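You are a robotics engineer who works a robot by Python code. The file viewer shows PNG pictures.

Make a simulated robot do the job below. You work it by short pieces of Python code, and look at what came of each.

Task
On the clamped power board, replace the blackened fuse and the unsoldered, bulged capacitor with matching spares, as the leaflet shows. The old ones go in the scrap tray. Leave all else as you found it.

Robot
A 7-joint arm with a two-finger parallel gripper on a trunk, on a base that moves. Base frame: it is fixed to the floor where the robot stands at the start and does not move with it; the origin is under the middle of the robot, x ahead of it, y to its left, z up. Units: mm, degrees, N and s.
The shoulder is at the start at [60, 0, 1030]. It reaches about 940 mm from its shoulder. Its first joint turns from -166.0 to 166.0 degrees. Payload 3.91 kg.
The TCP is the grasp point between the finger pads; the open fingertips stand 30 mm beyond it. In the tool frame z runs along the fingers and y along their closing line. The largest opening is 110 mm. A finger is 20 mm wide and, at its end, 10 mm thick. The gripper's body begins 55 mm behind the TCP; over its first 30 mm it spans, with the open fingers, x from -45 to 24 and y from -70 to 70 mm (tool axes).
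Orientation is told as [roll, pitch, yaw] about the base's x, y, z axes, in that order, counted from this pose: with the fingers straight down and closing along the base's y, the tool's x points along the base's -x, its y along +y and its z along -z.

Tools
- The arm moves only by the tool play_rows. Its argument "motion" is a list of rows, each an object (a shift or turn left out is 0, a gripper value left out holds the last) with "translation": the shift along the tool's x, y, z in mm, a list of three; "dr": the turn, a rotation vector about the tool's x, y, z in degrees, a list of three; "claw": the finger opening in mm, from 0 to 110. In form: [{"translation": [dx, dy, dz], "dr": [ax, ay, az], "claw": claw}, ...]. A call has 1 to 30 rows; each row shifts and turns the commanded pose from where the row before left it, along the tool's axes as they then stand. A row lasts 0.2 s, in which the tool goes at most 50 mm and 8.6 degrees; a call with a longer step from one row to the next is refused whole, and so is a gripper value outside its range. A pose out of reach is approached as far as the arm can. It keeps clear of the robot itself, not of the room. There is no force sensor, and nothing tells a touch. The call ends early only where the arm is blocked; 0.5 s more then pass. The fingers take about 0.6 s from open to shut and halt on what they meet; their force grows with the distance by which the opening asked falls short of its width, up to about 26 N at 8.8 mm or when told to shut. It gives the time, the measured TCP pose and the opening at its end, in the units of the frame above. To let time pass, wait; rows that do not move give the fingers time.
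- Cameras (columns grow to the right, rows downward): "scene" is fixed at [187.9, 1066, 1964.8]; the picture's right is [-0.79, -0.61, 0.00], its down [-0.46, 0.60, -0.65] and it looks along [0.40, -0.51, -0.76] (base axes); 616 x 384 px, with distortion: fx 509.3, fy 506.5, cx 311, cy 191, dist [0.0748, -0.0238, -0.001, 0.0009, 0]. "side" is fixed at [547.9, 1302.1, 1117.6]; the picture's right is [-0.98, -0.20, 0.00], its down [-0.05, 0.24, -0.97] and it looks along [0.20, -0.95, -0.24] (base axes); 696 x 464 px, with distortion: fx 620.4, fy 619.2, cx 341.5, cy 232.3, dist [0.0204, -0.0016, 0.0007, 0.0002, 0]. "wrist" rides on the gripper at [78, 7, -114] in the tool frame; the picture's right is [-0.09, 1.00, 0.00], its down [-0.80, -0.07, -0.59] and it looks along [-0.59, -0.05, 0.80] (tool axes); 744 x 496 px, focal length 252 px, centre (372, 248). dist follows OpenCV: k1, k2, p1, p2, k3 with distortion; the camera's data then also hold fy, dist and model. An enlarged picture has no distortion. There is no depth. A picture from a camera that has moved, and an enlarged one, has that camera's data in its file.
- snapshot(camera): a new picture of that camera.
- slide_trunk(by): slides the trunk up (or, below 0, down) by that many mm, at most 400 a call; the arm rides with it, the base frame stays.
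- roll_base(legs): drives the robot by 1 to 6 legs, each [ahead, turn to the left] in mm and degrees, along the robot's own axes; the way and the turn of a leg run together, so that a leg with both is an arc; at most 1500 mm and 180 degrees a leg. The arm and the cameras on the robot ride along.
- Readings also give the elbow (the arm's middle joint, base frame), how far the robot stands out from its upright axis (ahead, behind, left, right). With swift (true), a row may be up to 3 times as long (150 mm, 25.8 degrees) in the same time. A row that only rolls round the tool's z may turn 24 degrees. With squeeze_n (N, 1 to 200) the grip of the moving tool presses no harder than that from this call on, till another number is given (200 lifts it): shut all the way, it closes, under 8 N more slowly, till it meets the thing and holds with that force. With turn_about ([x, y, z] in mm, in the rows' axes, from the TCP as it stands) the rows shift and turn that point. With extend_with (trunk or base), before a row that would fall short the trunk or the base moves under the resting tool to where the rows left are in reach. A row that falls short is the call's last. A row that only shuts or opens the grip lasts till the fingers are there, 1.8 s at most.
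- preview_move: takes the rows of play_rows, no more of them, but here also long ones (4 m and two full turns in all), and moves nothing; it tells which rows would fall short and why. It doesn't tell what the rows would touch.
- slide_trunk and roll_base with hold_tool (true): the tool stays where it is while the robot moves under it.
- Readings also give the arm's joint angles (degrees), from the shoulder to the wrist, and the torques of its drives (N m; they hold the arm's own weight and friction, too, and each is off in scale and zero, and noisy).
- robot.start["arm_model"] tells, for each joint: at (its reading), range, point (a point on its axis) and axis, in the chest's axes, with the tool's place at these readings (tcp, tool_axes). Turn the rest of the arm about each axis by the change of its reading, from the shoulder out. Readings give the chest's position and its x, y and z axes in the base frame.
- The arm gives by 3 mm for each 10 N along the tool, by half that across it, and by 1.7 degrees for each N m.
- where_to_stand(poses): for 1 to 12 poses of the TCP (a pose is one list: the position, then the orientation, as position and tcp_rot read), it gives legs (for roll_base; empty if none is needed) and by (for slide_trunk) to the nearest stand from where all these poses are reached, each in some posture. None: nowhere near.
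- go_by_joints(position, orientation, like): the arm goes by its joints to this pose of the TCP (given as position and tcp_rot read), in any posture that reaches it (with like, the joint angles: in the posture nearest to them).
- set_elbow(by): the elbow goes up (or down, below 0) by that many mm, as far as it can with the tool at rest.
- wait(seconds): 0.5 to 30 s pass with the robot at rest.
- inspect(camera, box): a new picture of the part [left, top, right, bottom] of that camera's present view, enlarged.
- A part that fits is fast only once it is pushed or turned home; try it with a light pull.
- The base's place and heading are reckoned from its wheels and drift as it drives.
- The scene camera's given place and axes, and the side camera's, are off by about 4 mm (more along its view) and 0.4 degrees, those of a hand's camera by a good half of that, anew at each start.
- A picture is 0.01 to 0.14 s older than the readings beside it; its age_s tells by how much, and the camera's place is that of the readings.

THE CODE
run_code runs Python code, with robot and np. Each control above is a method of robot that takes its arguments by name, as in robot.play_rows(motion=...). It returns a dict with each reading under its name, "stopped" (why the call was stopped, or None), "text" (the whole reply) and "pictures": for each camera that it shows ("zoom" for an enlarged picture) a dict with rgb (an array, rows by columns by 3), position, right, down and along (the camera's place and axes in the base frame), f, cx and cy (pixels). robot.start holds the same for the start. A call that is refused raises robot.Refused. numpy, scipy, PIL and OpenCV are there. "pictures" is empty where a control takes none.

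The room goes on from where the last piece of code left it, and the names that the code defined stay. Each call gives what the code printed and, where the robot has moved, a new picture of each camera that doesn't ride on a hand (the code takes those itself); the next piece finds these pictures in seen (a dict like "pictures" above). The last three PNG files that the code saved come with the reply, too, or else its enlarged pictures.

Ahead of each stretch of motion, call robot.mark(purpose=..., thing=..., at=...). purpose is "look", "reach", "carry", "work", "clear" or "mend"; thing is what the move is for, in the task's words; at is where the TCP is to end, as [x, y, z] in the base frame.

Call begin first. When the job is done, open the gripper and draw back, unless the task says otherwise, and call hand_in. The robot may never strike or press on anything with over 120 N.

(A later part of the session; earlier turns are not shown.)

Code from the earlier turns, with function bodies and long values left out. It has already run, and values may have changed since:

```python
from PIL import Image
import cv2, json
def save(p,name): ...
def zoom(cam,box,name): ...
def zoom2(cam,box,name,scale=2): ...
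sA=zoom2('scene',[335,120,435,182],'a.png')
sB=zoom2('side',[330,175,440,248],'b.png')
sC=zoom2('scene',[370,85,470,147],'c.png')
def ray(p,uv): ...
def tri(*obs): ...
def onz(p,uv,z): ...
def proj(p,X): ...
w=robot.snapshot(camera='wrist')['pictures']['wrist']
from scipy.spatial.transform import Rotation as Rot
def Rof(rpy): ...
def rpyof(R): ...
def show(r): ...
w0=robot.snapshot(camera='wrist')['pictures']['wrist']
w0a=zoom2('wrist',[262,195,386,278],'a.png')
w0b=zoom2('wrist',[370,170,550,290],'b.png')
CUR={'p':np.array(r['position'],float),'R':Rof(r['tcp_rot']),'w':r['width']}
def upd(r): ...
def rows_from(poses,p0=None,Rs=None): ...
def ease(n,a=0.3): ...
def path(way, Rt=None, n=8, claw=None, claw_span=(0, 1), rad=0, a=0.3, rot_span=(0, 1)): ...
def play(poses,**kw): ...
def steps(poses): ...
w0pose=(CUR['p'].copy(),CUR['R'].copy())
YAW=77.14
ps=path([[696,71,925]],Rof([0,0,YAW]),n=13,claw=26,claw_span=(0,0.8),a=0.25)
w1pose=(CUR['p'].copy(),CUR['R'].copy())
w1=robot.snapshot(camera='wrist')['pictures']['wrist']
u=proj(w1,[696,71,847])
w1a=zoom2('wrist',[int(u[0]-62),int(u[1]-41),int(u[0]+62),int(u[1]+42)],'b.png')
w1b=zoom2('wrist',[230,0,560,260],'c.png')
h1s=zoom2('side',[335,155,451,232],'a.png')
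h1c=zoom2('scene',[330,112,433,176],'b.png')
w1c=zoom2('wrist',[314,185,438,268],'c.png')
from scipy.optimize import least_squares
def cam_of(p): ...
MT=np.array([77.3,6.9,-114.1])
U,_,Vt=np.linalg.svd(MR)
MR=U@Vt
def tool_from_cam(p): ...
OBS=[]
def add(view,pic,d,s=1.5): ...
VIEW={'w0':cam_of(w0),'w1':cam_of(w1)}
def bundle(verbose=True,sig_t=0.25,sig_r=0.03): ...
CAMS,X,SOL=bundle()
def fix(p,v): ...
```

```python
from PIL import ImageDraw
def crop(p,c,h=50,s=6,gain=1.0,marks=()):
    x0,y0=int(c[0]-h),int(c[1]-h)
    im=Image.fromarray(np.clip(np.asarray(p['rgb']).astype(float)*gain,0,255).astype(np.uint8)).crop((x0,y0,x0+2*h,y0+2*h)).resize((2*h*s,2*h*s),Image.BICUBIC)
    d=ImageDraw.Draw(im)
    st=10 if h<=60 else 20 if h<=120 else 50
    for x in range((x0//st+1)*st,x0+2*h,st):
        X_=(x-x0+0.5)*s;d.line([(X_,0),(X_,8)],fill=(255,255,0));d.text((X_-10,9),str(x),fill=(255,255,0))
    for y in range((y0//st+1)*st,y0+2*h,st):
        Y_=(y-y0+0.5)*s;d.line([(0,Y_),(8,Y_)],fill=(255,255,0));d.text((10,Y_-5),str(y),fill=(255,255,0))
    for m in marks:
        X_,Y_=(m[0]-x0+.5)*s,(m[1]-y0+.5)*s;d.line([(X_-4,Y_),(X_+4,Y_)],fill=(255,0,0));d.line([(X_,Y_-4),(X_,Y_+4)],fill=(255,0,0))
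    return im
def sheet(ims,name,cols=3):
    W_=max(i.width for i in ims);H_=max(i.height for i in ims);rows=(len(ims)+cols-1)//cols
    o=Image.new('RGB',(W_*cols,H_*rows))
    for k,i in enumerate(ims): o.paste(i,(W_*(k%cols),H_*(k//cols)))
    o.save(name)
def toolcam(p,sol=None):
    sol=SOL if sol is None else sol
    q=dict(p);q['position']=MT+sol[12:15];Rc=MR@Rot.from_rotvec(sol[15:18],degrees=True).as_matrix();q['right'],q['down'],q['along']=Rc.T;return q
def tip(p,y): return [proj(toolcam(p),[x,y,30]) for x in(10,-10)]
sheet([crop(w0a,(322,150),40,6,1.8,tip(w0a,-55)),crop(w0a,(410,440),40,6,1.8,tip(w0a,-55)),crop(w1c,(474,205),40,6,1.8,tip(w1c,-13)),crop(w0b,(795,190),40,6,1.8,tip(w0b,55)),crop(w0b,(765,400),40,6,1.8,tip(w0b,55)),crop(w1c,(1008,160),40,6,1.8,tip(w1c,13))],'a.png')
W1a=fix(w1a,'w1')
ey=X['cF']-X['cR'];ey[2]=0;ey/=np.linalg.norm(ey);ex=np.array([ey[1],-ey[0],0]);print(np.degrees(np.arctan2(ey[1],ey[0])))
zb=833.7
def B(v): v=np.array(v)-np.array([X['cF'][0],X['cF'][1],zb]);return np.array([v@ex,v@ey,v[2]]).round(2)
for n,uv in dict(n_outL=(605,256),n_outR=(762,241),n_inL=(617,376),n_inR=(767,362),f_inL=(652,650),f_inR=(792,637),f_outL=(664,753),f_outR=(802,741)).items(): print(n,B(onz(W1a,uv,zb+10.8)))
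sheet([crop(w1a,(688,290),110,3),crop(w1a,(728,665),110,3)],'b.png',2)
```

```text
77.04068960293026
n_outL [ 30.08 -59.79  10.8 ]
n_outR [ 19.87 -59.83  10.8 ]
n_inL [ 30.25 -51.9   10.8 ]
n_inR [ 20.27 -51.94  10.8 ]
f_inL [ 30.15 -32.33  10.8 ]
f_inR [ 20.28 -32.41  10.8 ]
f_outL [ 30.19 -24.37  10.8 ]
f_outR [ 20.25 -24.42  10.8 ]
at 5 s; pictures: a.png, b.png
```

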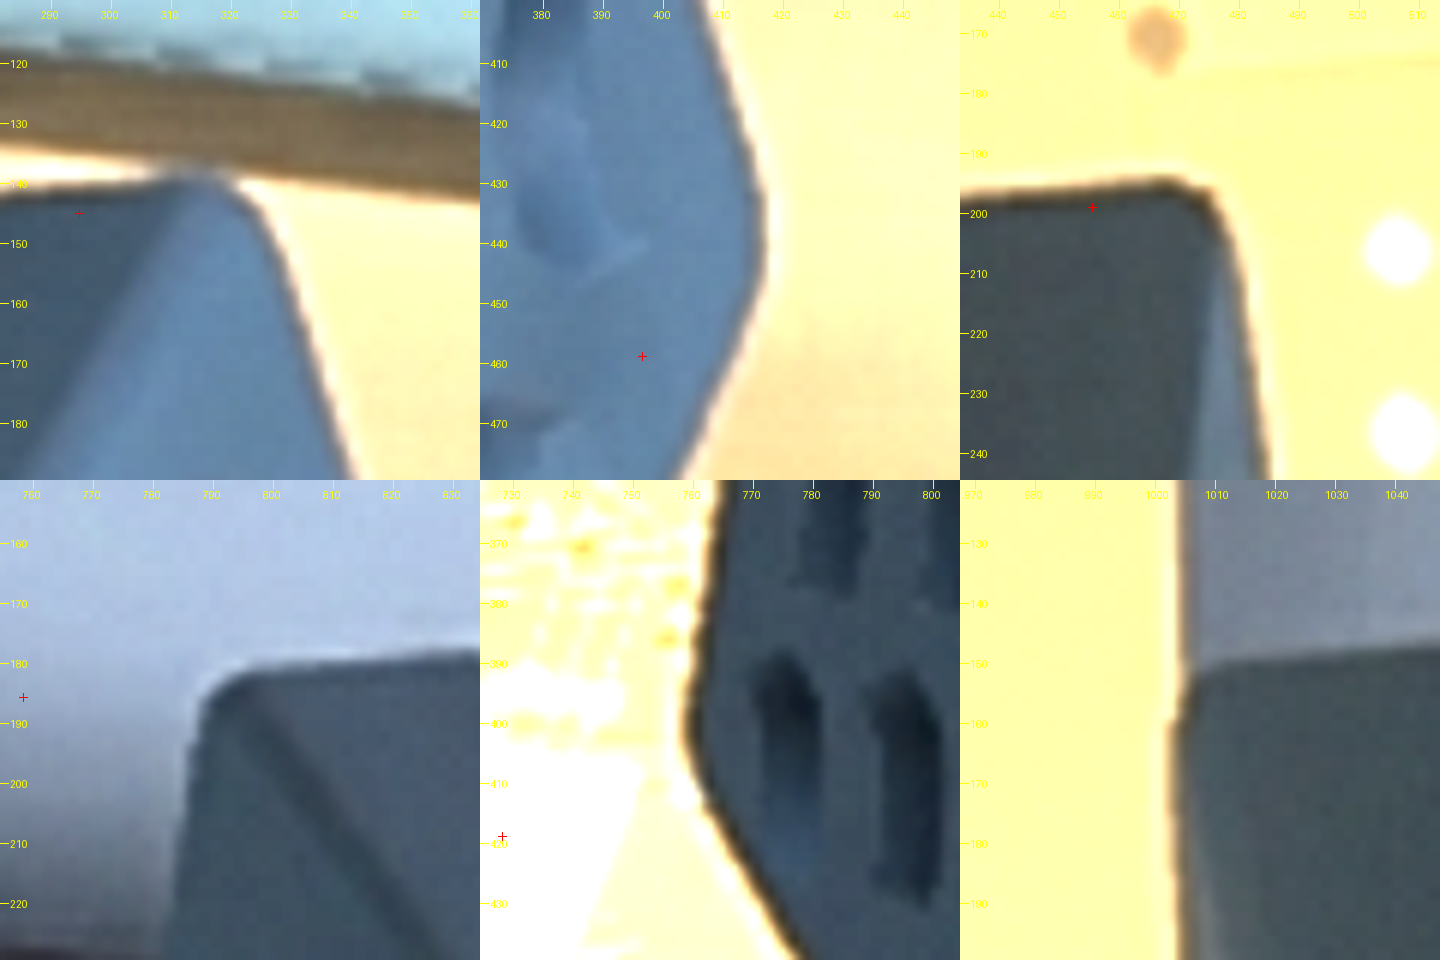

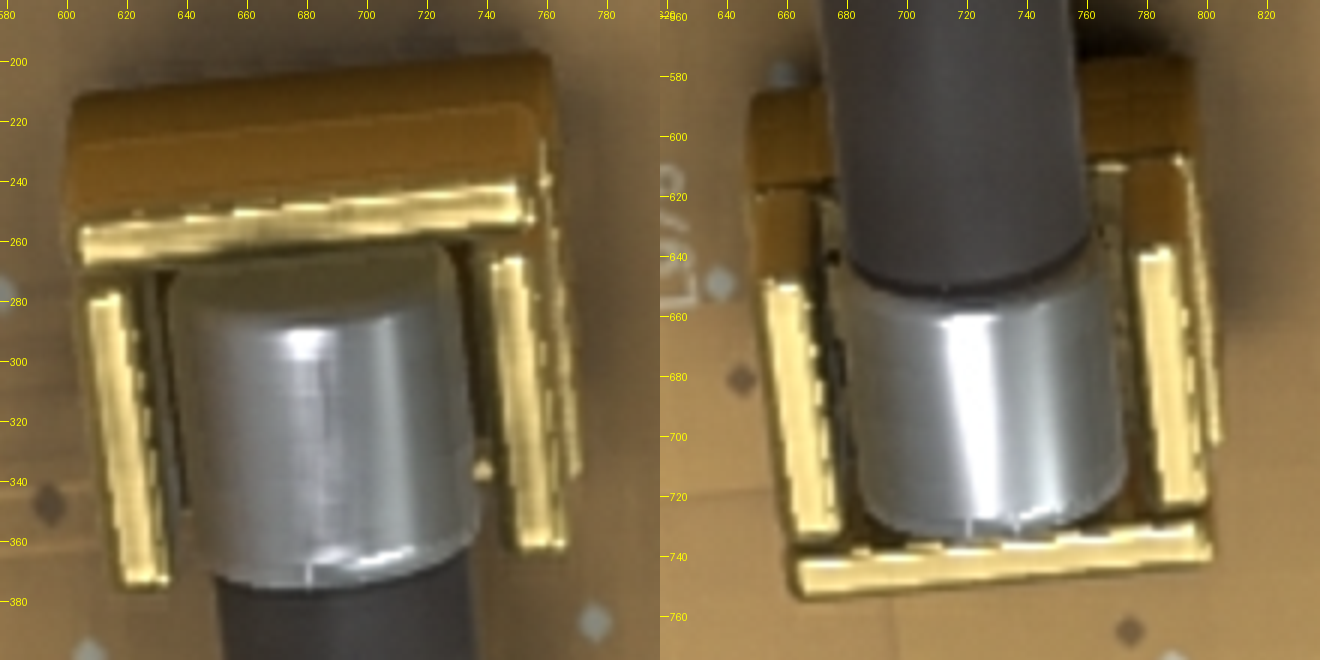

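```python
TV={'w0':tool_from_cam(w0),'w1':tool_from_cam(w1)}
TOBS=[] # (camview, poseview, pic, sx, sy, opening, uv, sigma)
TOBS+=[('w0','w0',w0a,1,-1,110,(319,131),2),('w0','w0',w0a,-1,-1,110,(419,440),2),('w0','w0',w0b,1,1,110,(790,177),1.5),('w0','w0',w0b,-1,1,110,(758,405),1.5),
('w1','w1',w1c,1,-1,26,(477,187),3),('w1','w1',w1c,1,1,26,(1005,143),3),
('side','w1',h1s,-1,-1,26,(607,414),2),('side','w1',h1s,1,-1,26,(643,399),2),('side','w1',h1s,-1,1,26,(757,429),2),
('scene','w1',h1c,-1,-1,26,(522,393),2),('scene','w1',h1c,1,-1,26,(578,360),2)]
def bundle(verbose=True,sig_t=0.15,sig_r=0.02):
    names=sorted({o[0] for o in OBS if sum(1 for q in OBS if q[0]==o[0])>1});views=list(TV)
    X0=np.array([tri(*[(o[2],o[3]) for o in OBS if o[0]==n])[0] for n in names])
    nv=len(views);N=21+6*nv
    rv=lambda v:Rot.from_rotvec(v,degrees=True).as_matrix()
    def unpack(x):
        cams={};T={}
        for i,(k,pic) in enumerate((('scene',sA),('side',sB))):
            c,Rc=cam_of(pic);cams[k]=(c+x[6*i:6*i+3],Rc@rv(x[6*i+3:6*i+6]))
        for j,k in enumerate(views):
            p,R=TV[k];d=x[21+6*j:27+6*j];p=p+d[:3];R=rv(d[3:])@R;T[k]=(p,R)
            cams[k]=(p+R@(MT+x[12:15]),R@MR@rv(x[15:18]))
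        return cams,dict(zip(names,x[N:].reshape(-1,3))),T
    def res(x,lab=False):
        cams,X,T=unpack(x);out=[];L=[]
        def pr_(v,p,Y):
            c,Rc=cams[v];q=Rc.T@(Y-c);return np.array([p['cx']+p['f']*q[0]/q[2],p['cy']+p['f']*q[1]/q[2]])
        for n,v,p,uv,s in OBS:
            if n not in X: continue
            e=pr_(v,p,X[n])-uv;out+=list(e/s);L.append((n,v,e))
        for v,pv,p,sx,sy,op,uv,s in TOBS:
            Y=T[pv][0]+T[pv][1]@np.array([sx*(10+x[18]),sy*(op/2+x[19]),30+x[20]])
            e=pr_(v,p,Y)-np.array(uv);out+=list(e/s);L.append(('tip%d%d'%(sx,sy),v,e))
        if lab: return L
        pr=np.r_[[6]*3,[.4]*3,[6]*3,[.4]*3,[2]*3,[.22]*3,.5,.7,.2,([sig_t]*3+[sig_r]*3)*nv]
        return np.r_[out,x[:N]/pr]
    sol=least_squares(res,np.r_[np.zeros(N),X0.ravel()],loss='soft_l1',x_scale='jac')
    cams,X,T=unpack(sol.x)
    if verbose:
        sd=np.sqrt(np.diag(np.linalg.inv(sol.jac.T@sol.jac)))
        print('scene',sol.x[:6],'side',sol.x[6:12]);print('mount',sol.x[12:18],'sd',sd[12:18],'finger',sol.x[18:21])
        for j,k in enumerate(views): print(k,sol.x[21+6*j:27+6*j])
        print({n:list(map(float,X[n].round(2))) for n in names})
        print([(n,v,e.round(1)) for n,v,e in res(sol.x,True) if np.abs(e).max()>2.2])
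    return cams,X,sol.x
CAMS,X,SOL=bundle()
W1a=fix(w1a,'w1')
ey=X['cF']-X['cR'];ey[2]=0;ey/=np.linalg.norm(ey);ex=np.array([ey[1],-ey[0],0]);print(np.degrees(np.arctan2(ey[1],ey[0])))
zb=np.mean([X[k][2] for k in('cF','cR','cL')]);print(zb)
SB=fix(sB,'side');SA=fix(sA,'scene')
for n,a,b in [('f_outL top',(664,755),(684,513)),('f_outR top',(802,742),(750,517))]:
    print(n,tri((W1a,a),(SB,b)))
print('base corner',tri((SA,(472,524)),(SB,(749,581))))
print('clip top',tri((SA,(472,497)),(W1a,(802,742))))
```

```text
scene [-2.5367  1.795   1.1566  0.2226  0.0695 -0.1003] side [-3.7661  4.0772 -1.2607 -0.1017  0.0345 -0.3292]
mount [ 2.3651 -3.8823 -1.7103 -0.0665  0.3022  0.1216] sd [0.2824 0.2482 0.3806 0.086  0.0767 0.0508] finger [-0.1298  0.94    0.0123]
w0 [ 0.0441  0.0483  0.0281  0.0054 -0.0016  0.0007]
w1 [-0.0402 -0.0521 -0.028  -0.0009 -0.0013 -0.0023]
{'blkF': [746.78, -162.34, 812.36], 'bolt1': [705.22, 122.21, 840.75], 'bolt2': [802.69, 99.56, 840.43], 'bolt3': [656.26, -93.01, 840.81], 'bolt4': [754.21, -115.29, 839.98], 'brown': [760.64, -198.78, 844.88], 'cF': [686.29, 116.67, 834.04], 'cL': [817.25, 86.16, 834.27], 'cR': [641.64, -79.15, 834.1], 'cardF': [685.19, -148.11, 802.86], 'cardR': [657.66, -270.07, 802.73], 'cl1a': [692.29, 108.8, 837.22], 'cl1b': [711.23, 104.46, 837.28], 'g1': [676.02, -52.39, 852.44], 'g2': [688.09, -71.33, 852.24], 'g3': [705.27, -59.05, 852.07], 'hs1a': [791.76, 9.43, 859.78], 'hs1b': [744.96, 19.76, 860.36], 'newcap': [747.43, -257.42, 844.88], 'oldcap': [696.73, -2.45, 869.75], 'plus': [691.65, -22.72, 834.6], 'wb1': [754.88, 92.31, 845.96], 'wb2': [752.73, 82.85, 846.03]}
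[('wb2', 'side', array([3.2, 1.1])), ('cl1a', 'w0', array([ 2.7, -0.7])), ('tip-1-1', 'side', array([-5.5,  1.3]))]
77.15362946945531
834.1363297032834
f_outL top (array([710.4591,  86.1644, 844.9217]), [0.0, 0.0])
f_outR top (array([700.067 ,  88.0043, 845.3055]), [0.55, 0.55])
base corner (array([699.72  ,  85.886 , 834.1923]), [0.03, 0.03])
clip top (array([700.1766,  87.875 , 845.466 ]), [0.43, 0.43])
at 5 s; pictures: none, as the robot has not moved
```

```python
ez=np.array([0,0,1.])
cl=[onz(W1a,uv,845.1) for uv in [(605,256),(756,241),(617,376),(767,362),(652,650),(790,637),(664,755),(802,742)]]
FUSE=np.mean(cl,0);FUSE[2]=843.3;print(FUSE,[B(c) for c in cl])
def Rlean(th,yaw=None):
    yaw=YAW if yaw is None else yaw
    e=np.array([np.cos(np.radians(yaw)),np.sin(np.radians(yaw)),0]);t=np.radians(th)
    z=-np.sin(t)*e-np.cos(t)*ez;x=-np.cos(t)*e+np.sin(t)*ez
    return np.array([x,np.cross(z,x),z]).T
RF=Rlean(30);print(rpyof(RF))
GF=np.array([-10,0,30.])   # lowest finger corner in the tool frame
def fuse_tcp(F): return np.array(F)+3.3*ey-4.7*ez-RF@GF
print(fuse_tcp(FUSE))
NV=[1]
def look():
    p=robot.snapshot(camera='wrist')['pictures']['wrist']
    CUR['p'],CUR['R']=tool_from_cam(p);print('tool by camera',CUR['p'].round(2),rpyof(CUR['R']).round(2))
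    return p
def wfix(p):
    t,R=tool_from_cam(p);q=dict(p);q['position']=t+R@(MT+SOL[12:15]);q['right'],q['down'],q['along']=(R@MR@Rot.from_rotvec(SOL[15:18],degrees=True).as_matrix()).T;return q
def wzoom(p,Xw,name,h=62):
    u=proj(wfix(p),Xw);x0=int(np.clip(u[0]-h,0,744-2*h));hh=int(round(h*2/3));y0=int(np.clip(u[1]-hh,0,496-2*hh))
    return wfix0(zoom2('wrist',[x0,y0,x0+2*h,y0+2*hh],name))
def wfix0(p):
    q=wfix(p);q['raw']=p;return q
def go(poses,**kw):
    tgt=poses[-1];r=play(poses,**kw);p=look()
    print('error to aim',(CUR['p']-tgt[0]).round(2),Rot.from_matrix(CUR['R']@tgt[1].T).as_rotvec(degrees=True).round(2))
    return r,p
_=look()
T=fuse_tcp(FUSE)
ps=path([T+18*ez],RF,n=6,claw=20,a=0.3)
print(robot.preview_move(motion=steps(ps))['text'])
robot.mark(purpose='reach',thing='blackened fuse',at=list(map(float,T)))
r,w2=go(ps)
w2a=wzoom(w2,FUSE,'a.png')
w2b=wzoom(w2,FUSE-35*ey+10*ex,'b.png',150)
h2s=zoom2('side',[335,165,451,242],'c.png')
```

```text
[701.5581  69.6382 843.3   ] [array([ 30.21, -60.27,  10.96]), array([ 20.35, -60.34,  10.96]), array([ 30.38, -52.34,  10.96]), array([ 20.35, -52.36,  10.96]), array([ 30.27, -32.63,  10.96]), array([ 20.5 , -32.72,  10.96]), array([ 30.33, -24.46,  10.96]), array([ 20.33, -24.57,  10.96])]
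[ 0.   30.   77.14]
[703.7028  79.0363 869.5808]
tool by camera [694.83  71.77 927.01] [-0.08 -0.22 77.03]
steps [2.7, 8.1, 9.7, 9.7, 8.1, 2.7] [2.0, 6.0, 7.2, 7.2, 6.0, 2.0] [25.7, 24.49, 23.05, 21.61, 20.4, 20.0]
every row is in reach
{'time': 6.6, 'position': [706.1, 78.5, 888.9], 'tcp_rot': [-0.1, 30.5, 77.1], 'width': 20.4, 'stopped': None, 'joint angles': [-17.2, 35.8, 5.5, 106.1, -32.0, 61.3, -33.4], 'joint torques': [0.36, -19.45, -0.2, -5.64, -0.33, 0.43, -0.01], 'chest position': [206.1, -2.0, 1029.2], 'robot x, y, heading': [201.8, -3.0, 0.1]}
tool by camera [706.34  79.09 888.24] [ 0.02 30.62 77.22]
error to aim [2.64 0.05 0.65] [-0.6   0.16  0.07]
a.png (992, 1488, 3) 3021.0 636.5 832.5
b.png (992, 1488, 3) 1248.6 789.1 873.5
c.png (920, 1392, 3) 7395.2 82.9 804.1
at 7 s; pictures: scene, side, a.png, b.png, c.png
```

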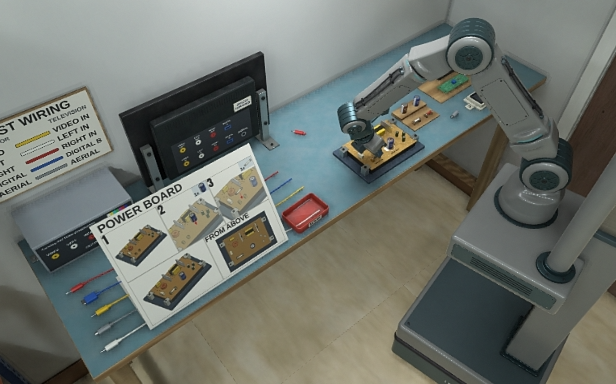

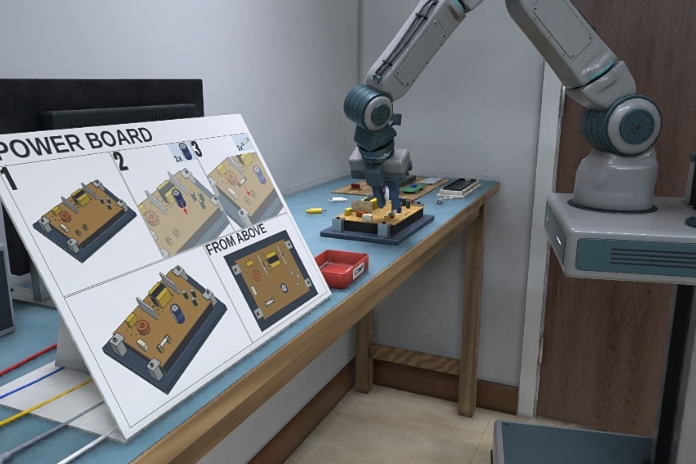

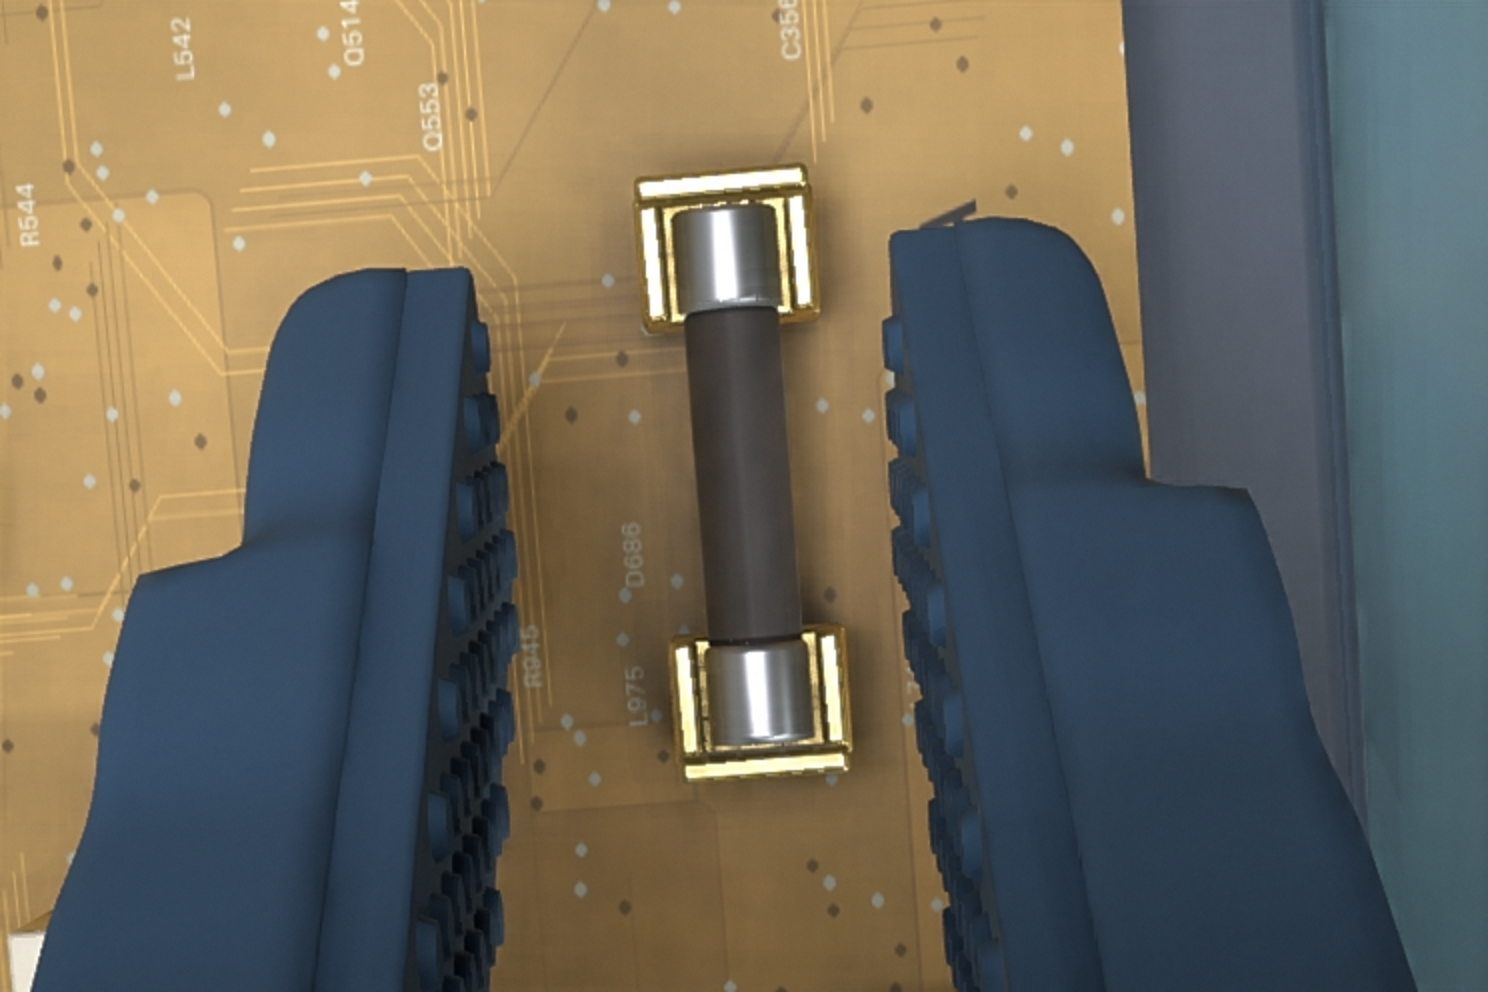

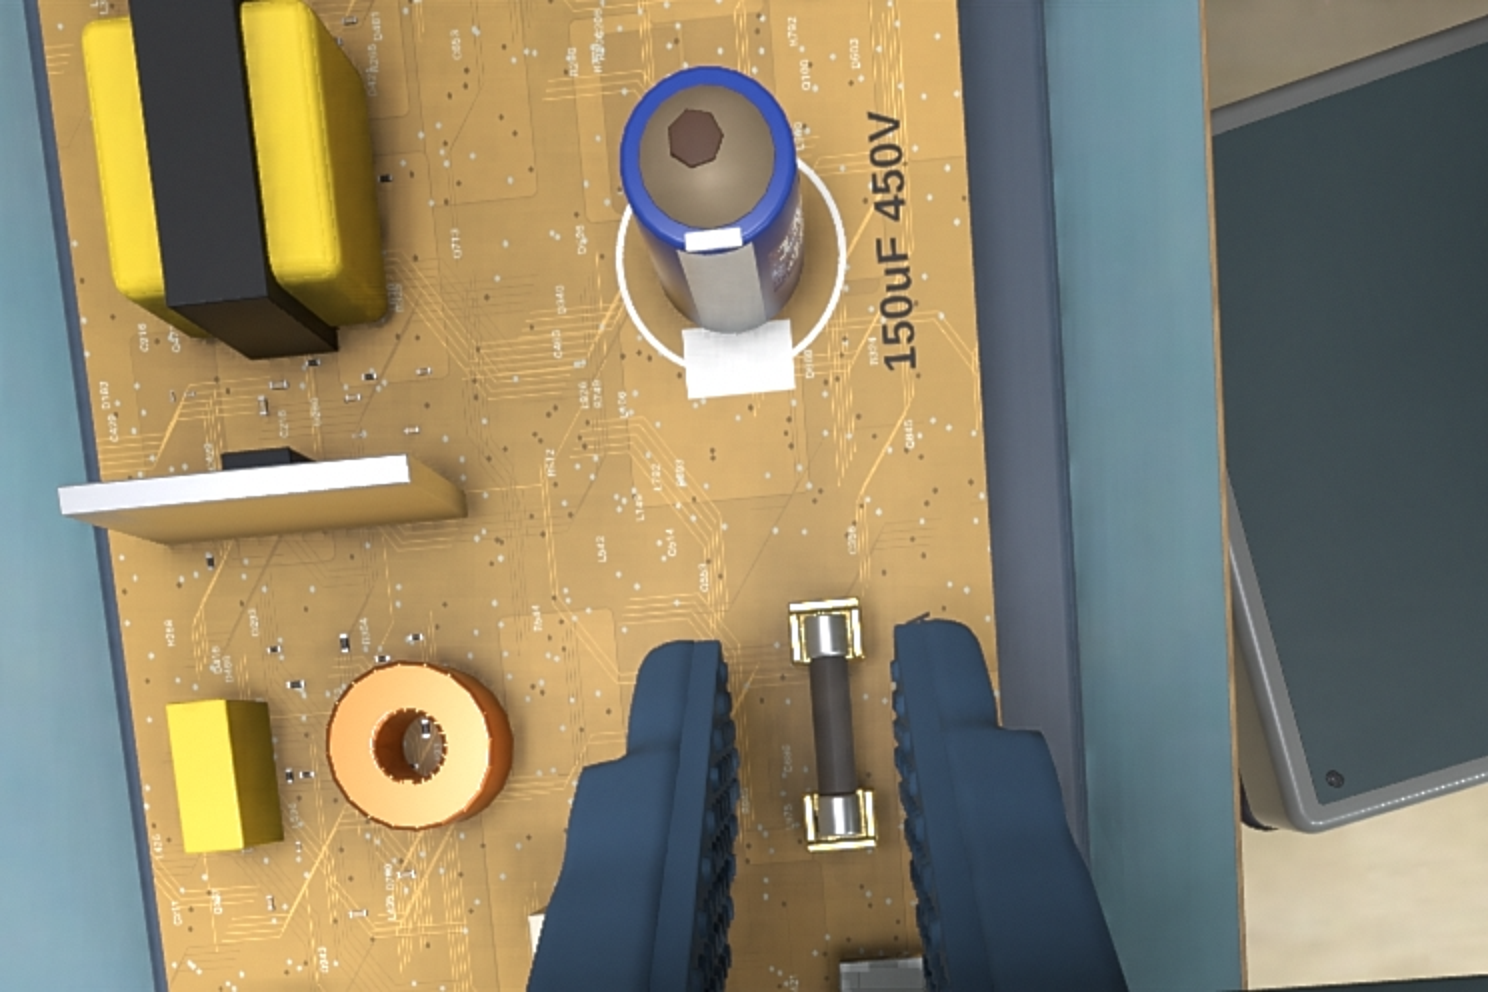

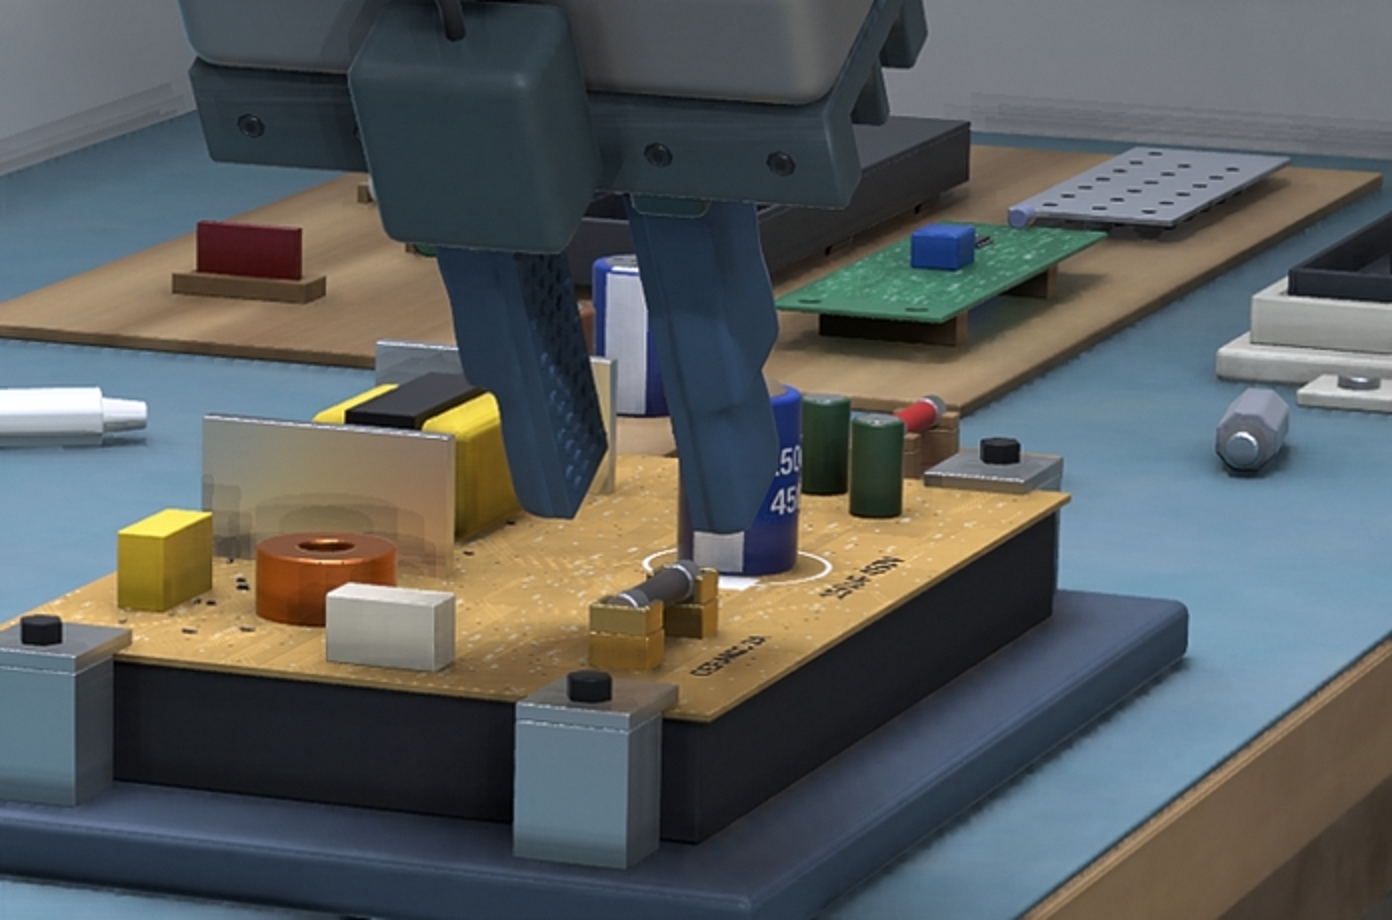

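```python
def ortho(p,c,z,hx=25,hy=25,s=12):
    # picture of the plane z round c; columns along -ex, rows along +ey (as the wrist camera sees it)
    xs=(np.arange(2*hx*s)+.5)/s-hx;ys=(np.arange(2*hy*s)+.5)/s-hy
    G=np.array([c[0],c[1],z])-xs[None,:,None]*ex+ys[:,None,None]*ey
    v=G-np.array(p['position']);d=v@np.array(p['along'])
    u=(p['cx']+p['f']*(v@np.array(p['right']))/d).astype(np.float32);w_=(p['cy']+p['f']*(v@np.array(p['down']))/d).astype(np.float32)
    return cv2.remap(np.asarray(p['rgb']).astype(np.uint8),u,w_,cv2.INTER_CUBIC)
def match(pa,pb,c,z,hx=30,hy=30,s=12,t=4,step=6,srch=2.5,thr=0.7):
    A=ortho(pa,c,z,hx,hy,s);Bm=ortho(pb,c,z,hx,hy,s)
    hp=lambda I:(lambda g:cv2.GaussianBlur(g,(0,0),1.2)-cv2.GaussianBlur(g,(0,0),6))(I[...,2].astype(np.float32)+I[...,1])
    a,b=hp(A),hp(Bm);out=[];T_=int(t*s);S=int(srch*s)
    for y in range(T_+S,a.shape[0]-T_-S,step*s):
        for x in range(T_+S,a.shape[1]-T_-S,step*s):
            pa_=A[y-T_:y+T_,x-T_:x+T_].astype(int);pb_=Bm[y-T_:y+T_,x-T_:x+T_].astype(int)
            ok=lambda q:((q[...,0]-q[...,2]>35)&(q[...,1]>0.68*q[...,0])&(q[...,1]<0.9*q[...,0])).mean()>0.9
            if not(ok(pa_) and ok(pb_)): continue
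            m=cv2.matchTemplate(b[y-T_-S:y+T_+S,x-T_-S:x+T_+S],a[y-T_:y+T_,x-T_:x+T_],cv2.TM_CCOEFF_NORMED)
            _,mx,_,(i,j)=cv2.minMaxLoc(m)
            if mx<thr or not(0<i<2*S and 0<j<2*S): continue
            di=(m[j,i+1]-m[j,i-1])/(2*(2*mx-m[j,i+1]-m[j,i-1]));dj=(m[j+1,i]-m[j-1,i])/(2*(2*mx-m[j+1,i]-m[j-1,i]))
            W=lambda X_,Y_:np.array([c[0],c[1],z])-(X_/s-hx)*ex+(Y_/s-hy)*ey
            out.append((W(x,y),W(x+i-S+di,y+j-S+dj),mx))
    return out
def rep(M):
    D=np.array([[ (b-a)@ex,(b-a)@ey] for a,b,_ in M]);print(len(M),'shift ex,ey',np.median(D,0).round(2),'spread',D.std(0).round(2))
_=look()
W1a=wfix(w1a);W1b=wfix(w1b);W0b=wfix(w0b)
M1=match(W1a,w2a,FUSE,zb,50,35);rep(M1)
M2=match(W1b,w2b,FUSE-45*ey+25*ex,zb,60,50,s=8,t=5);rep(M2)
M3=match(W1b,W0b,FUSE-65*ey+25*ex,zb,60,60,s=8,t=5,thr=0.6);rep(M3)
cl2=[onz(w2a,uv,845.1) for uv in [(635,178),(806,163),(649,322),(816,308),(674,645),(842,631),(683,782),(849,770)]]
print(np.mean(cl2,0),FUSE,[B(c) for c in cl2])
```

```text
tool by camera [706.34  79.09 888.24] [ 0.02 30.62 77.22]
15 shift ex,ey [ 0.22 -1.36] spread [0.08 0.19]
122 shift ex,ey [ 0.24 -1.46] spread [0.14 0.13]
92 shift ex,ey [ 0.18 -0.08] spread [0.15 0.19]
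[701.4196  68.4104 845.1   ] [701.5581  69.6382 843.3   ] [array([ 30.68, -61.87,  10.96]), array([ 20.45, -61.92,  10.96]), array([ 30.5 , -53.34,  10.96]), array([ 20.46, -53.37,  10.96]), array([ 30.47, -33.92,  10.96]), array([ 20.27, -33.99,  10.96]), array([ 30.56, -25.56,  10.96]), array([ 20.43, -25.55,  10.96])]
at 7 s; pictures: none, as the robot has not moved
```

```python
from scipy.sparse import lil_matrix
rng=np.random.default_rng(0)
def addM(M,tag,va,pa,vb,pb,n=20,sa=1.0,sb=1.0):
    idx=rng.permutation(len(M))[:n]
    for i in idx:
        a,b,_=M[i];nm='_%s%d'%(tag,i)
        OBS.append((nm,va,pa,proj(pa,a),sa));OBS.append((nm,vb,pb,proj(pb,b),sb))
addM(M1,'a','w1',W1a,'w2',w2a,15);addM(M2,'b','w1',W1b,'w2',w2b,25,.7,.7);addM(M3,'c','w1',W1b,'w0',W0b,25,.7,.7)
TV['w2']=tool_from_cam(w2)
add('w2',w2b,dict(oldcap=(695,138),hs1a=(59,497),hs1b=(406,467)),1.5)
add('w1',w1b,dict(hs1a=(69,576),hs1b=(322,550)),1.5)
TOBS+=[('w2','w2',w2a,1,-1,20,(472,261),3),('w2','w2',w2a,1,1,20,(889,225),3),
('side','w2',h2s,-1,-1,20,(571,522),2.5),('side','w2',h2s,1,-1,20,(608,445),2.5),('side','w2',h2s,-1,1,20,(692,533),2.5)]
def bundle(verbose=True,sig_t=0.15,sig_r=0.02):
    cnt={}
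    for o in OBS: cnt[o[0]]=cnt.get(o[0],0)+1
    names=sorted(n for n in cnt if cnt[n]>1);views=list(TV);ni={n:i for i,n in enumerate(names)}
    vi={'scene':0,'side':1};vi.update({k:j+2 for j,k in enumerate(views)})
    X0=np.array([tri(*[(o[2],o[3]) for o in OBS if o[0]==n])[0] for n in names])
    O=[o for o in OBS if o[0] in ni]
    oi=np.array([ni[o[0]] for o in O]);ov=np.array([vi[o[1]] for o in O]+[vi[t[0]] for t in TOBS]);tp=np.array([vi[t[1]]-2 for t in TOBS])
    K=np.array([[o[2]['f'],o[2]['cx'],o[2]['cy']] for o in O+TOBS]);UV=np.array([o[3] for o in O]+[t[6] for t in TOBS],float);SG=np.array([o[4] for o in O]+[t[7] for t in TOBS],float)
    TS=np.array([t[3:6] for t in TOBS],float)
    nv=len(views);N=21+6*nv
    rv=lambda v:Rot.from_rotvec(v,degrees=True).as_matrix()
    FC=[cam_of(sA),cam_of(sB)];TP=np.array([TV[k][0] for k in views]);TR=np.array([TV[k][1] for k in views])
    def unpack(x):
        d=x[21:N].reshape(nv,6);p=TP+d[:,:3];R=rv(d[:,3:])@TR
        C=np.r_[[FC[0][0]+x[:3],FC[1][0]+x[6:9]],p+R@(MT+x[12:15])];RC=np.r_[[FC[0][1]@rv(x[3:6]),FC[1][1]@rv(x[9:12])],R@MR@rv(x[15:18])]
        return C,RC,p,R,x[N:].reshape(-1,3)
    pr=np.r_[[6]*3,[.4]*3,[6]*3,[.4]*3,[2.5]*3,[.25]*3,.5,.7,.2,([sig_t]*3+[sig_r]*3)*nv]
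    def err(x):
        C,RC,p,R,Xs=unpack(x)
        tl=np.c_[TS[:,0]*(10+x[18]),TS[:,1]*(TS[:,2]/2+x[19]),np.full(len(TS),30+x[20])]
        Y=np.r_[Xs[oi],p[tp]+np.einsum('nij,nj->ni',R[tp],tl)]
        q=np.einsum('nji,nj->ni',RC[ov],Y-C[ov])
        return K[:,1:]+K[:,:1]*q[:,:2]/q[:,2:]-UV
    res=lambda x:np.r_[(err(x)/SG[:,None]).ravel(),x[:N]/pr]
    sol=least_squares(res,np.r_[np.zeros(N),X0.ravel()],loss='soft_l1',f_scale=2,x_scale='jac')
    C,RC,p,R,Xs=unpack(sol.x);X=dict(zip(names,Xs));cams={k:(C[i],RC[i]) for k,i in vi.items()}
    if verbose:
        sd=np.sqrt(np.diag(np.linalg.inv(sol.jac.T@sol.jac)))
        print('cost',sol.cost,'scene',sol.x[:6],'side',sol.x[6:12]);print('mount',sol.x[12:18],'sd',sd[12:18],'finger',sol.x[18:21])
        for j,k in enumerate(views): print(k,sol.x[21+6*j:27+6*j])
        print({n:list(map(float,X[n].round(2))) for n in names if n[0]!='_'})
        print([(o[0],o[1],e.round(1)) for o,e in zip(O+TOBS,err(sol.x)) if np.abs(e).max()>2.5])
    return cams,X,sol.x
CAMS,X,SOL=bundle()
Z=np.array([v for k,v in X.items() if k[0]=='_']);print(Z[:,2].mean(),Z[:,2].std(),np.linalg.lstsq(np.c_[Z[:,0]-700,Z[:,1]-50,np.ones(len(Z))],Z[:,2],rcond=None)[0])
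```

```text
cost 50.575417062486935 scene [-1.7451  1.7978  0.0218  0.2724  0.105  -0.0509] side [-2.533   2.3678 -2.6065 -0.015   0.0839 -0.2288]
mount [ 2.4148 -3.7079 -2.0127 -0.084   0.2472  0.129 ] sd [0.2287 0.1881 0.3466 0.0631 0.0583 0.0475] finger [-0.1375  0.9597 -0.2667]
w0 [ 0.1151  0.0347  0.0412  0.0069 -0.0051  0.0023]
w1 [-0.0679 -0.3923  0.2665 -0.0094 -0.0043 -0.0065]
w2 [-0.0389  0.2715 -0.393   0.0058  0.0024 -0.0017]
{'blkF': [746.42, -162.49, 813.41], 'bolt1': [705.22, 121.74, 841.47], 'bolt2': [802.54, 99.02, 841.36], 'bolt3': [656.07, -93.19, 841.68], 'bolt4': [753.87, -115.51, 840.94], 'brown': [760.12, -198.8, 846.07], 'cF': [686.31, 116.16, 834.74], 'cL': [817.15, 85.63, 835.13], 'cR': [641.49, -79.35, 834.95], 'cardF': [684.96, -148.26, 803.83], 'cardR': [657.31, -269.92, 803.95], 'cl1a': [692.3, 108.33, 837.92], 'cl1b': [711.23, 104.02, 838.04], 'g1': [675.82, -52.65, 853.28], 'g2': [687.9, -71.57, 853.09], 'g3': [705.08, -59.32, 852.92], 'hs1a': [791.29, 9.35, 860.98], 'hs1b': [744.84, 19.9, 861.46], 'newcap': [746.85, -257.28, 846.14], 'oldcap': [696.61, -2.82, 870.56], 'plus': [691.53, -23.06, 835.42], 'wb1': [754.8, 91.82, 846.8], 'wb2': [752.69, 82.39, 846.85]}
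[('wb2', 'side', array([2.6, 1.4])), ('cl1a', 'w0', array([ 2.8, -0.5])), ('side', 'w1', array([-6.4,  2.1])), ('side', 'w2', array([ 2.6, -1.7]))]
835.606460969448 0.43185661990861657 [  0.0037   0.0055 835.7314]
at 7 s; pictures: none, as the robot has not moved
```

```python
zb=835.3
W2a=fix(w2a,'w2')
uvs=[(635,178),(806,163),(649,322),(816,308),(674,645),(842,631),(683,782),(849,770)]
print(np.mean([onz(W2a,uv,zb+11) for uv in uvs],0))
FUSE=np.mean([onz(wfix(w2a['raw']),uv,zb+11+0.2) for uv in uvs],0);FUSE[2]=zb+9.2;print(FUSE)
RF=CUR['R'].copy()
T=fuse_tcp(FUSE);print(T,T-CUR['p'])
robot.mark(purpose='reach',thing='blackened fuse',at=list(map(float,T)))
ps=path([T+8*ez,T],RF,n=4,claw=16,rad=6,a=0.3);steps(ps)
r,w3=go(ps)
w3a=wzoom(w3,FUSE,'a.png')
h3s=zoom2('side',[335,175,451,252],'b.png')
M=match(wfix(w2a['raw']),w3a,FUSE,zb,50,35);rep(M)
```

```text
[701.413   68.8517 846.3   ]
[701.4542  68.5736 844.5   ]
[703.6764  78.2956 870.7107] [ -2.6653  -0.7933 -17.5247]
steps [2.6, 6.3, 6.3, 2.6] [0.0, 0.0, 0.0, 0.0] [19.75, 18.2, 16.65, 16.0]
{'time': 8.2, 'position': [700.0, 78.6, 869.8], 'tcp_rot': [-0.3, 30.3, 77.1], 'width': 16.4, 'stopped': None, 'joint angles': [-17.6, 37.2, 5.2, 107.5, -32.9, 58.6, -31.9], 'joint torques': [0.2, -19.41, -0.43, -5.52, -0.29, 0.61, 0.06], 'chest position': [206.2, -1.9, 1029.2], 'robot x, y, heading': [201.8, -3.0, 0.1]}
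tool by camera [703.1   79.12 870.46] [-0.14 30.53 77.25]
error to aim [-0.58  0.83 -0.25] [ 0.05 -0.15  0.11]
a.png (992, 1488, 3) 3021.0 696.5 844.5
b.png (920, 1392, 3) 7395.2 82.9 684.7
14 shift ex,ey [0.17 0.46] spread [0.12 0.08]
at 8 s; pictures: scene, side, a.png, b.png
```

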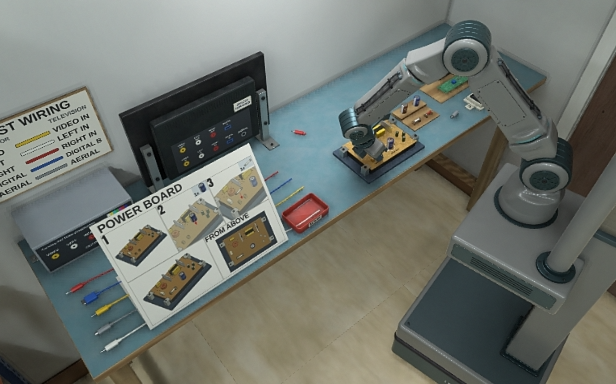

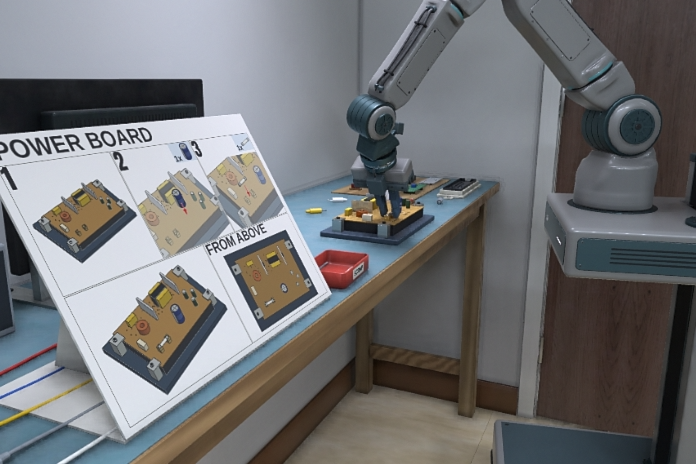

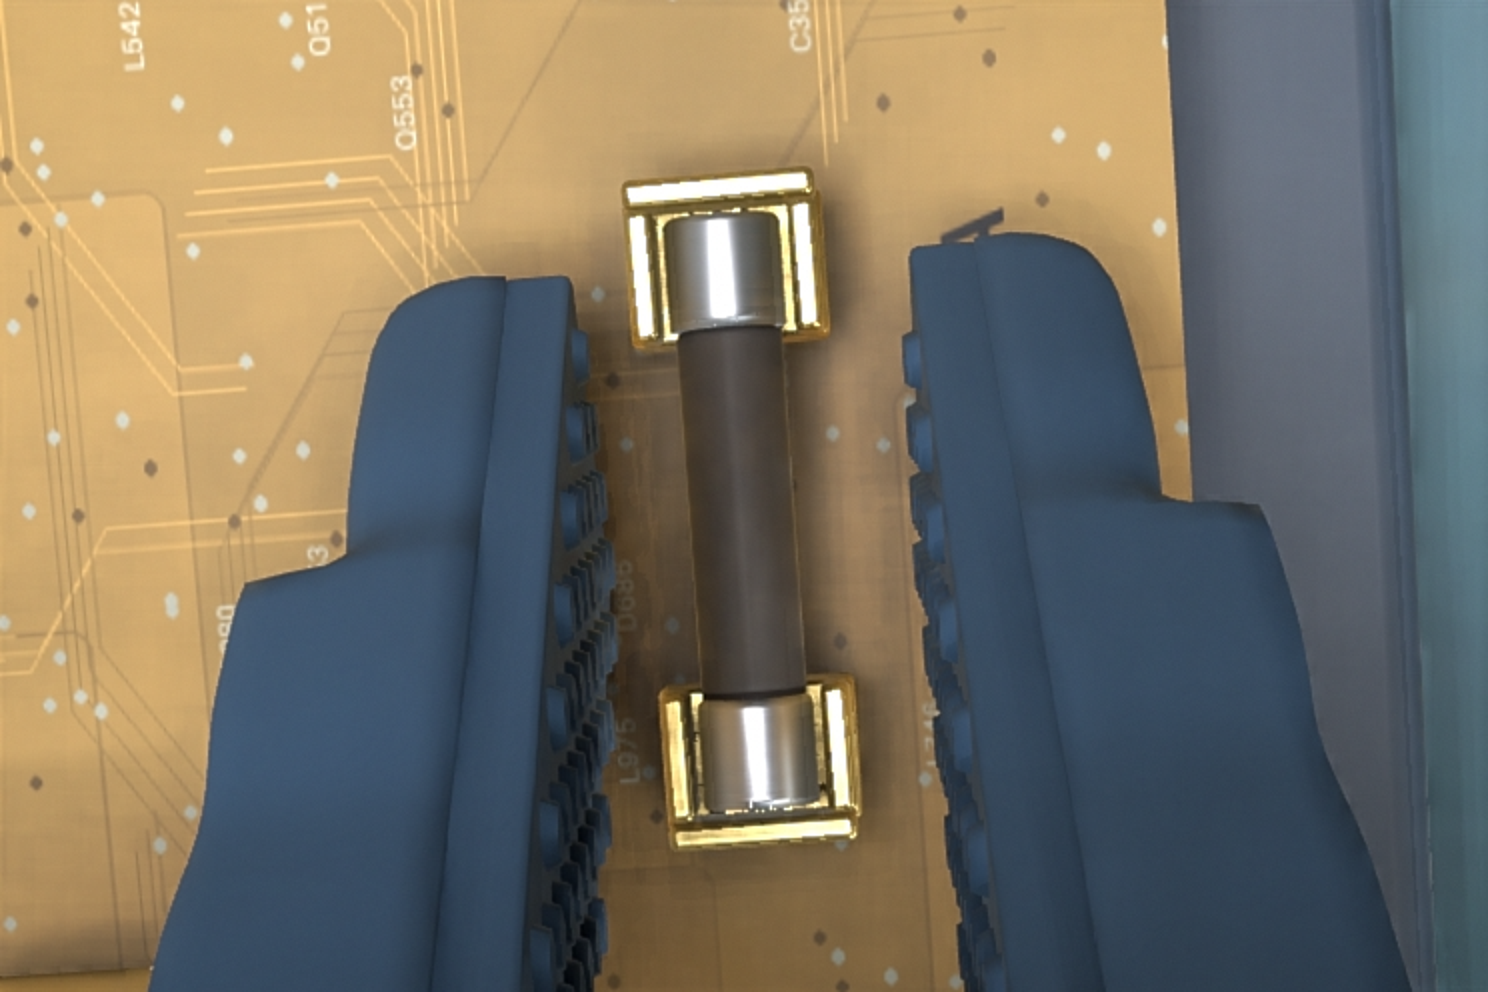

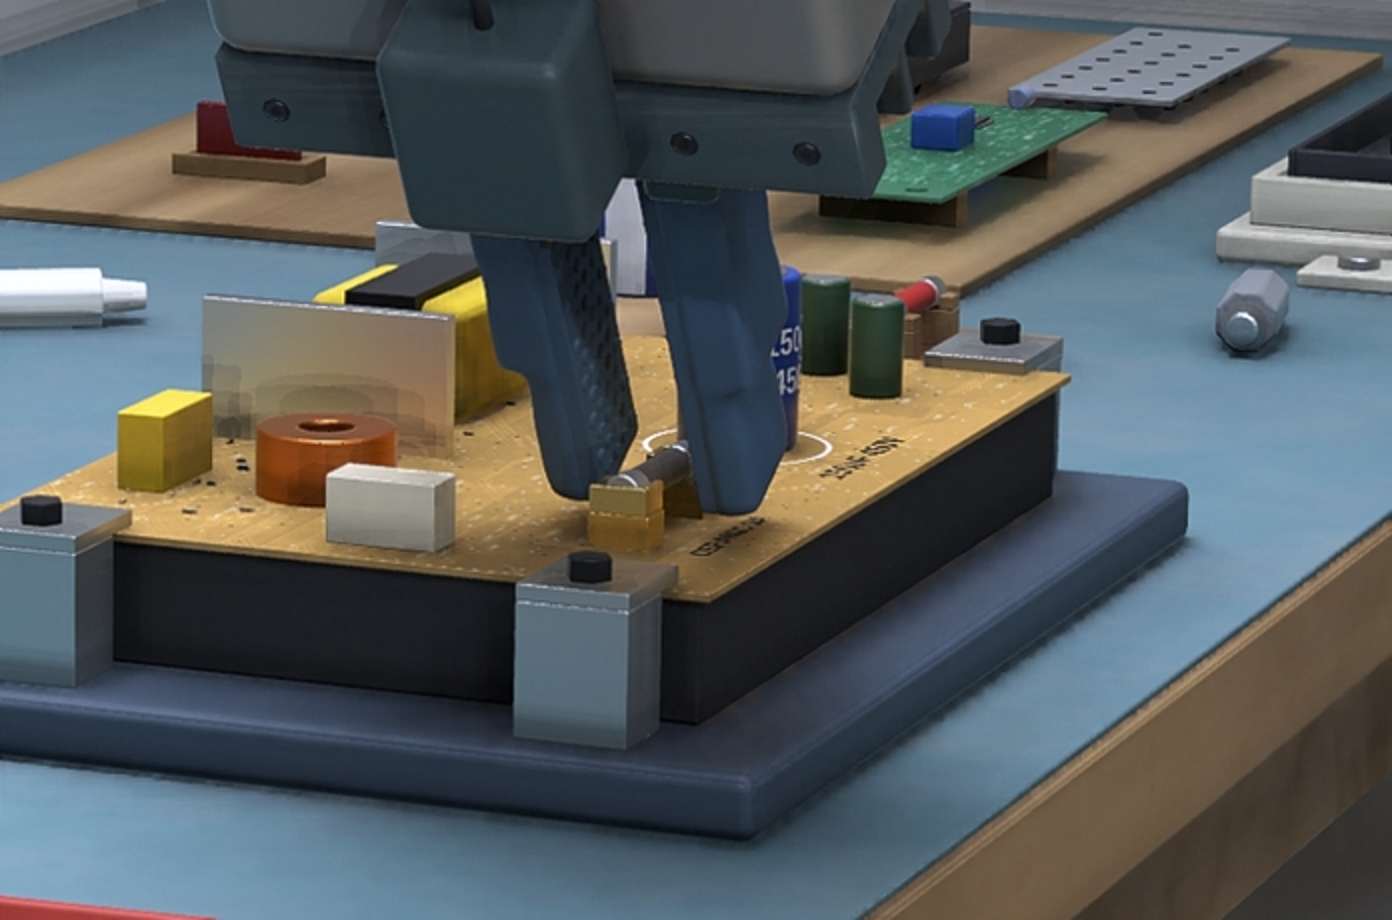

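```python
robot.mark(purpose='work',thing='blackened fuse',at=list(map(float,CUR['p'])))
def grip(c,**kw):
    r=robot.play_rows(motion=[{'claw':c}],**kw);show(r);upd(r);return r,look()
r,w4=grip(0)
w4a=wzoom(w4,FUSE,'a.png')
h4s=zoom2('side',[335,175,451,252],'b.png')
M=match(wfix(w2a['raw']),w4a,FUSE,zb,50,35);rep(M)
```

```text
{'time': 8.8, 'position': [702.3, 78.3, 870.7], 'tcp_rot': [-0.4, 30.3, 77.0], 'width': 4.7, 'stopped': None, 'joint angles': [-17.6, 37.2, 5.1, 107.4, -33.0, 58.6, -31.8], 'joint torques': [-0.26, -18.97, 0.3, -4.1, 0.16, 0.77, 0.03], 'chest position': [206.3, -2.0, 1029.2], 'robot x, y, heading': [201.8, -3.0, 0.1]}
tool by camera [704.1   77.63 869.82] [-0.34 30.33 77.25]
a.png (992, 1488, 3) 3021.0 672.5 820.5
b.png (920, 1392, 3) 7395.2 82.9 684.7
11 shift ex,ey [ 0.66 -0.15] spread [0.5  0.06]
at 9 s; pictures: scene, side, a.png, b.png
```

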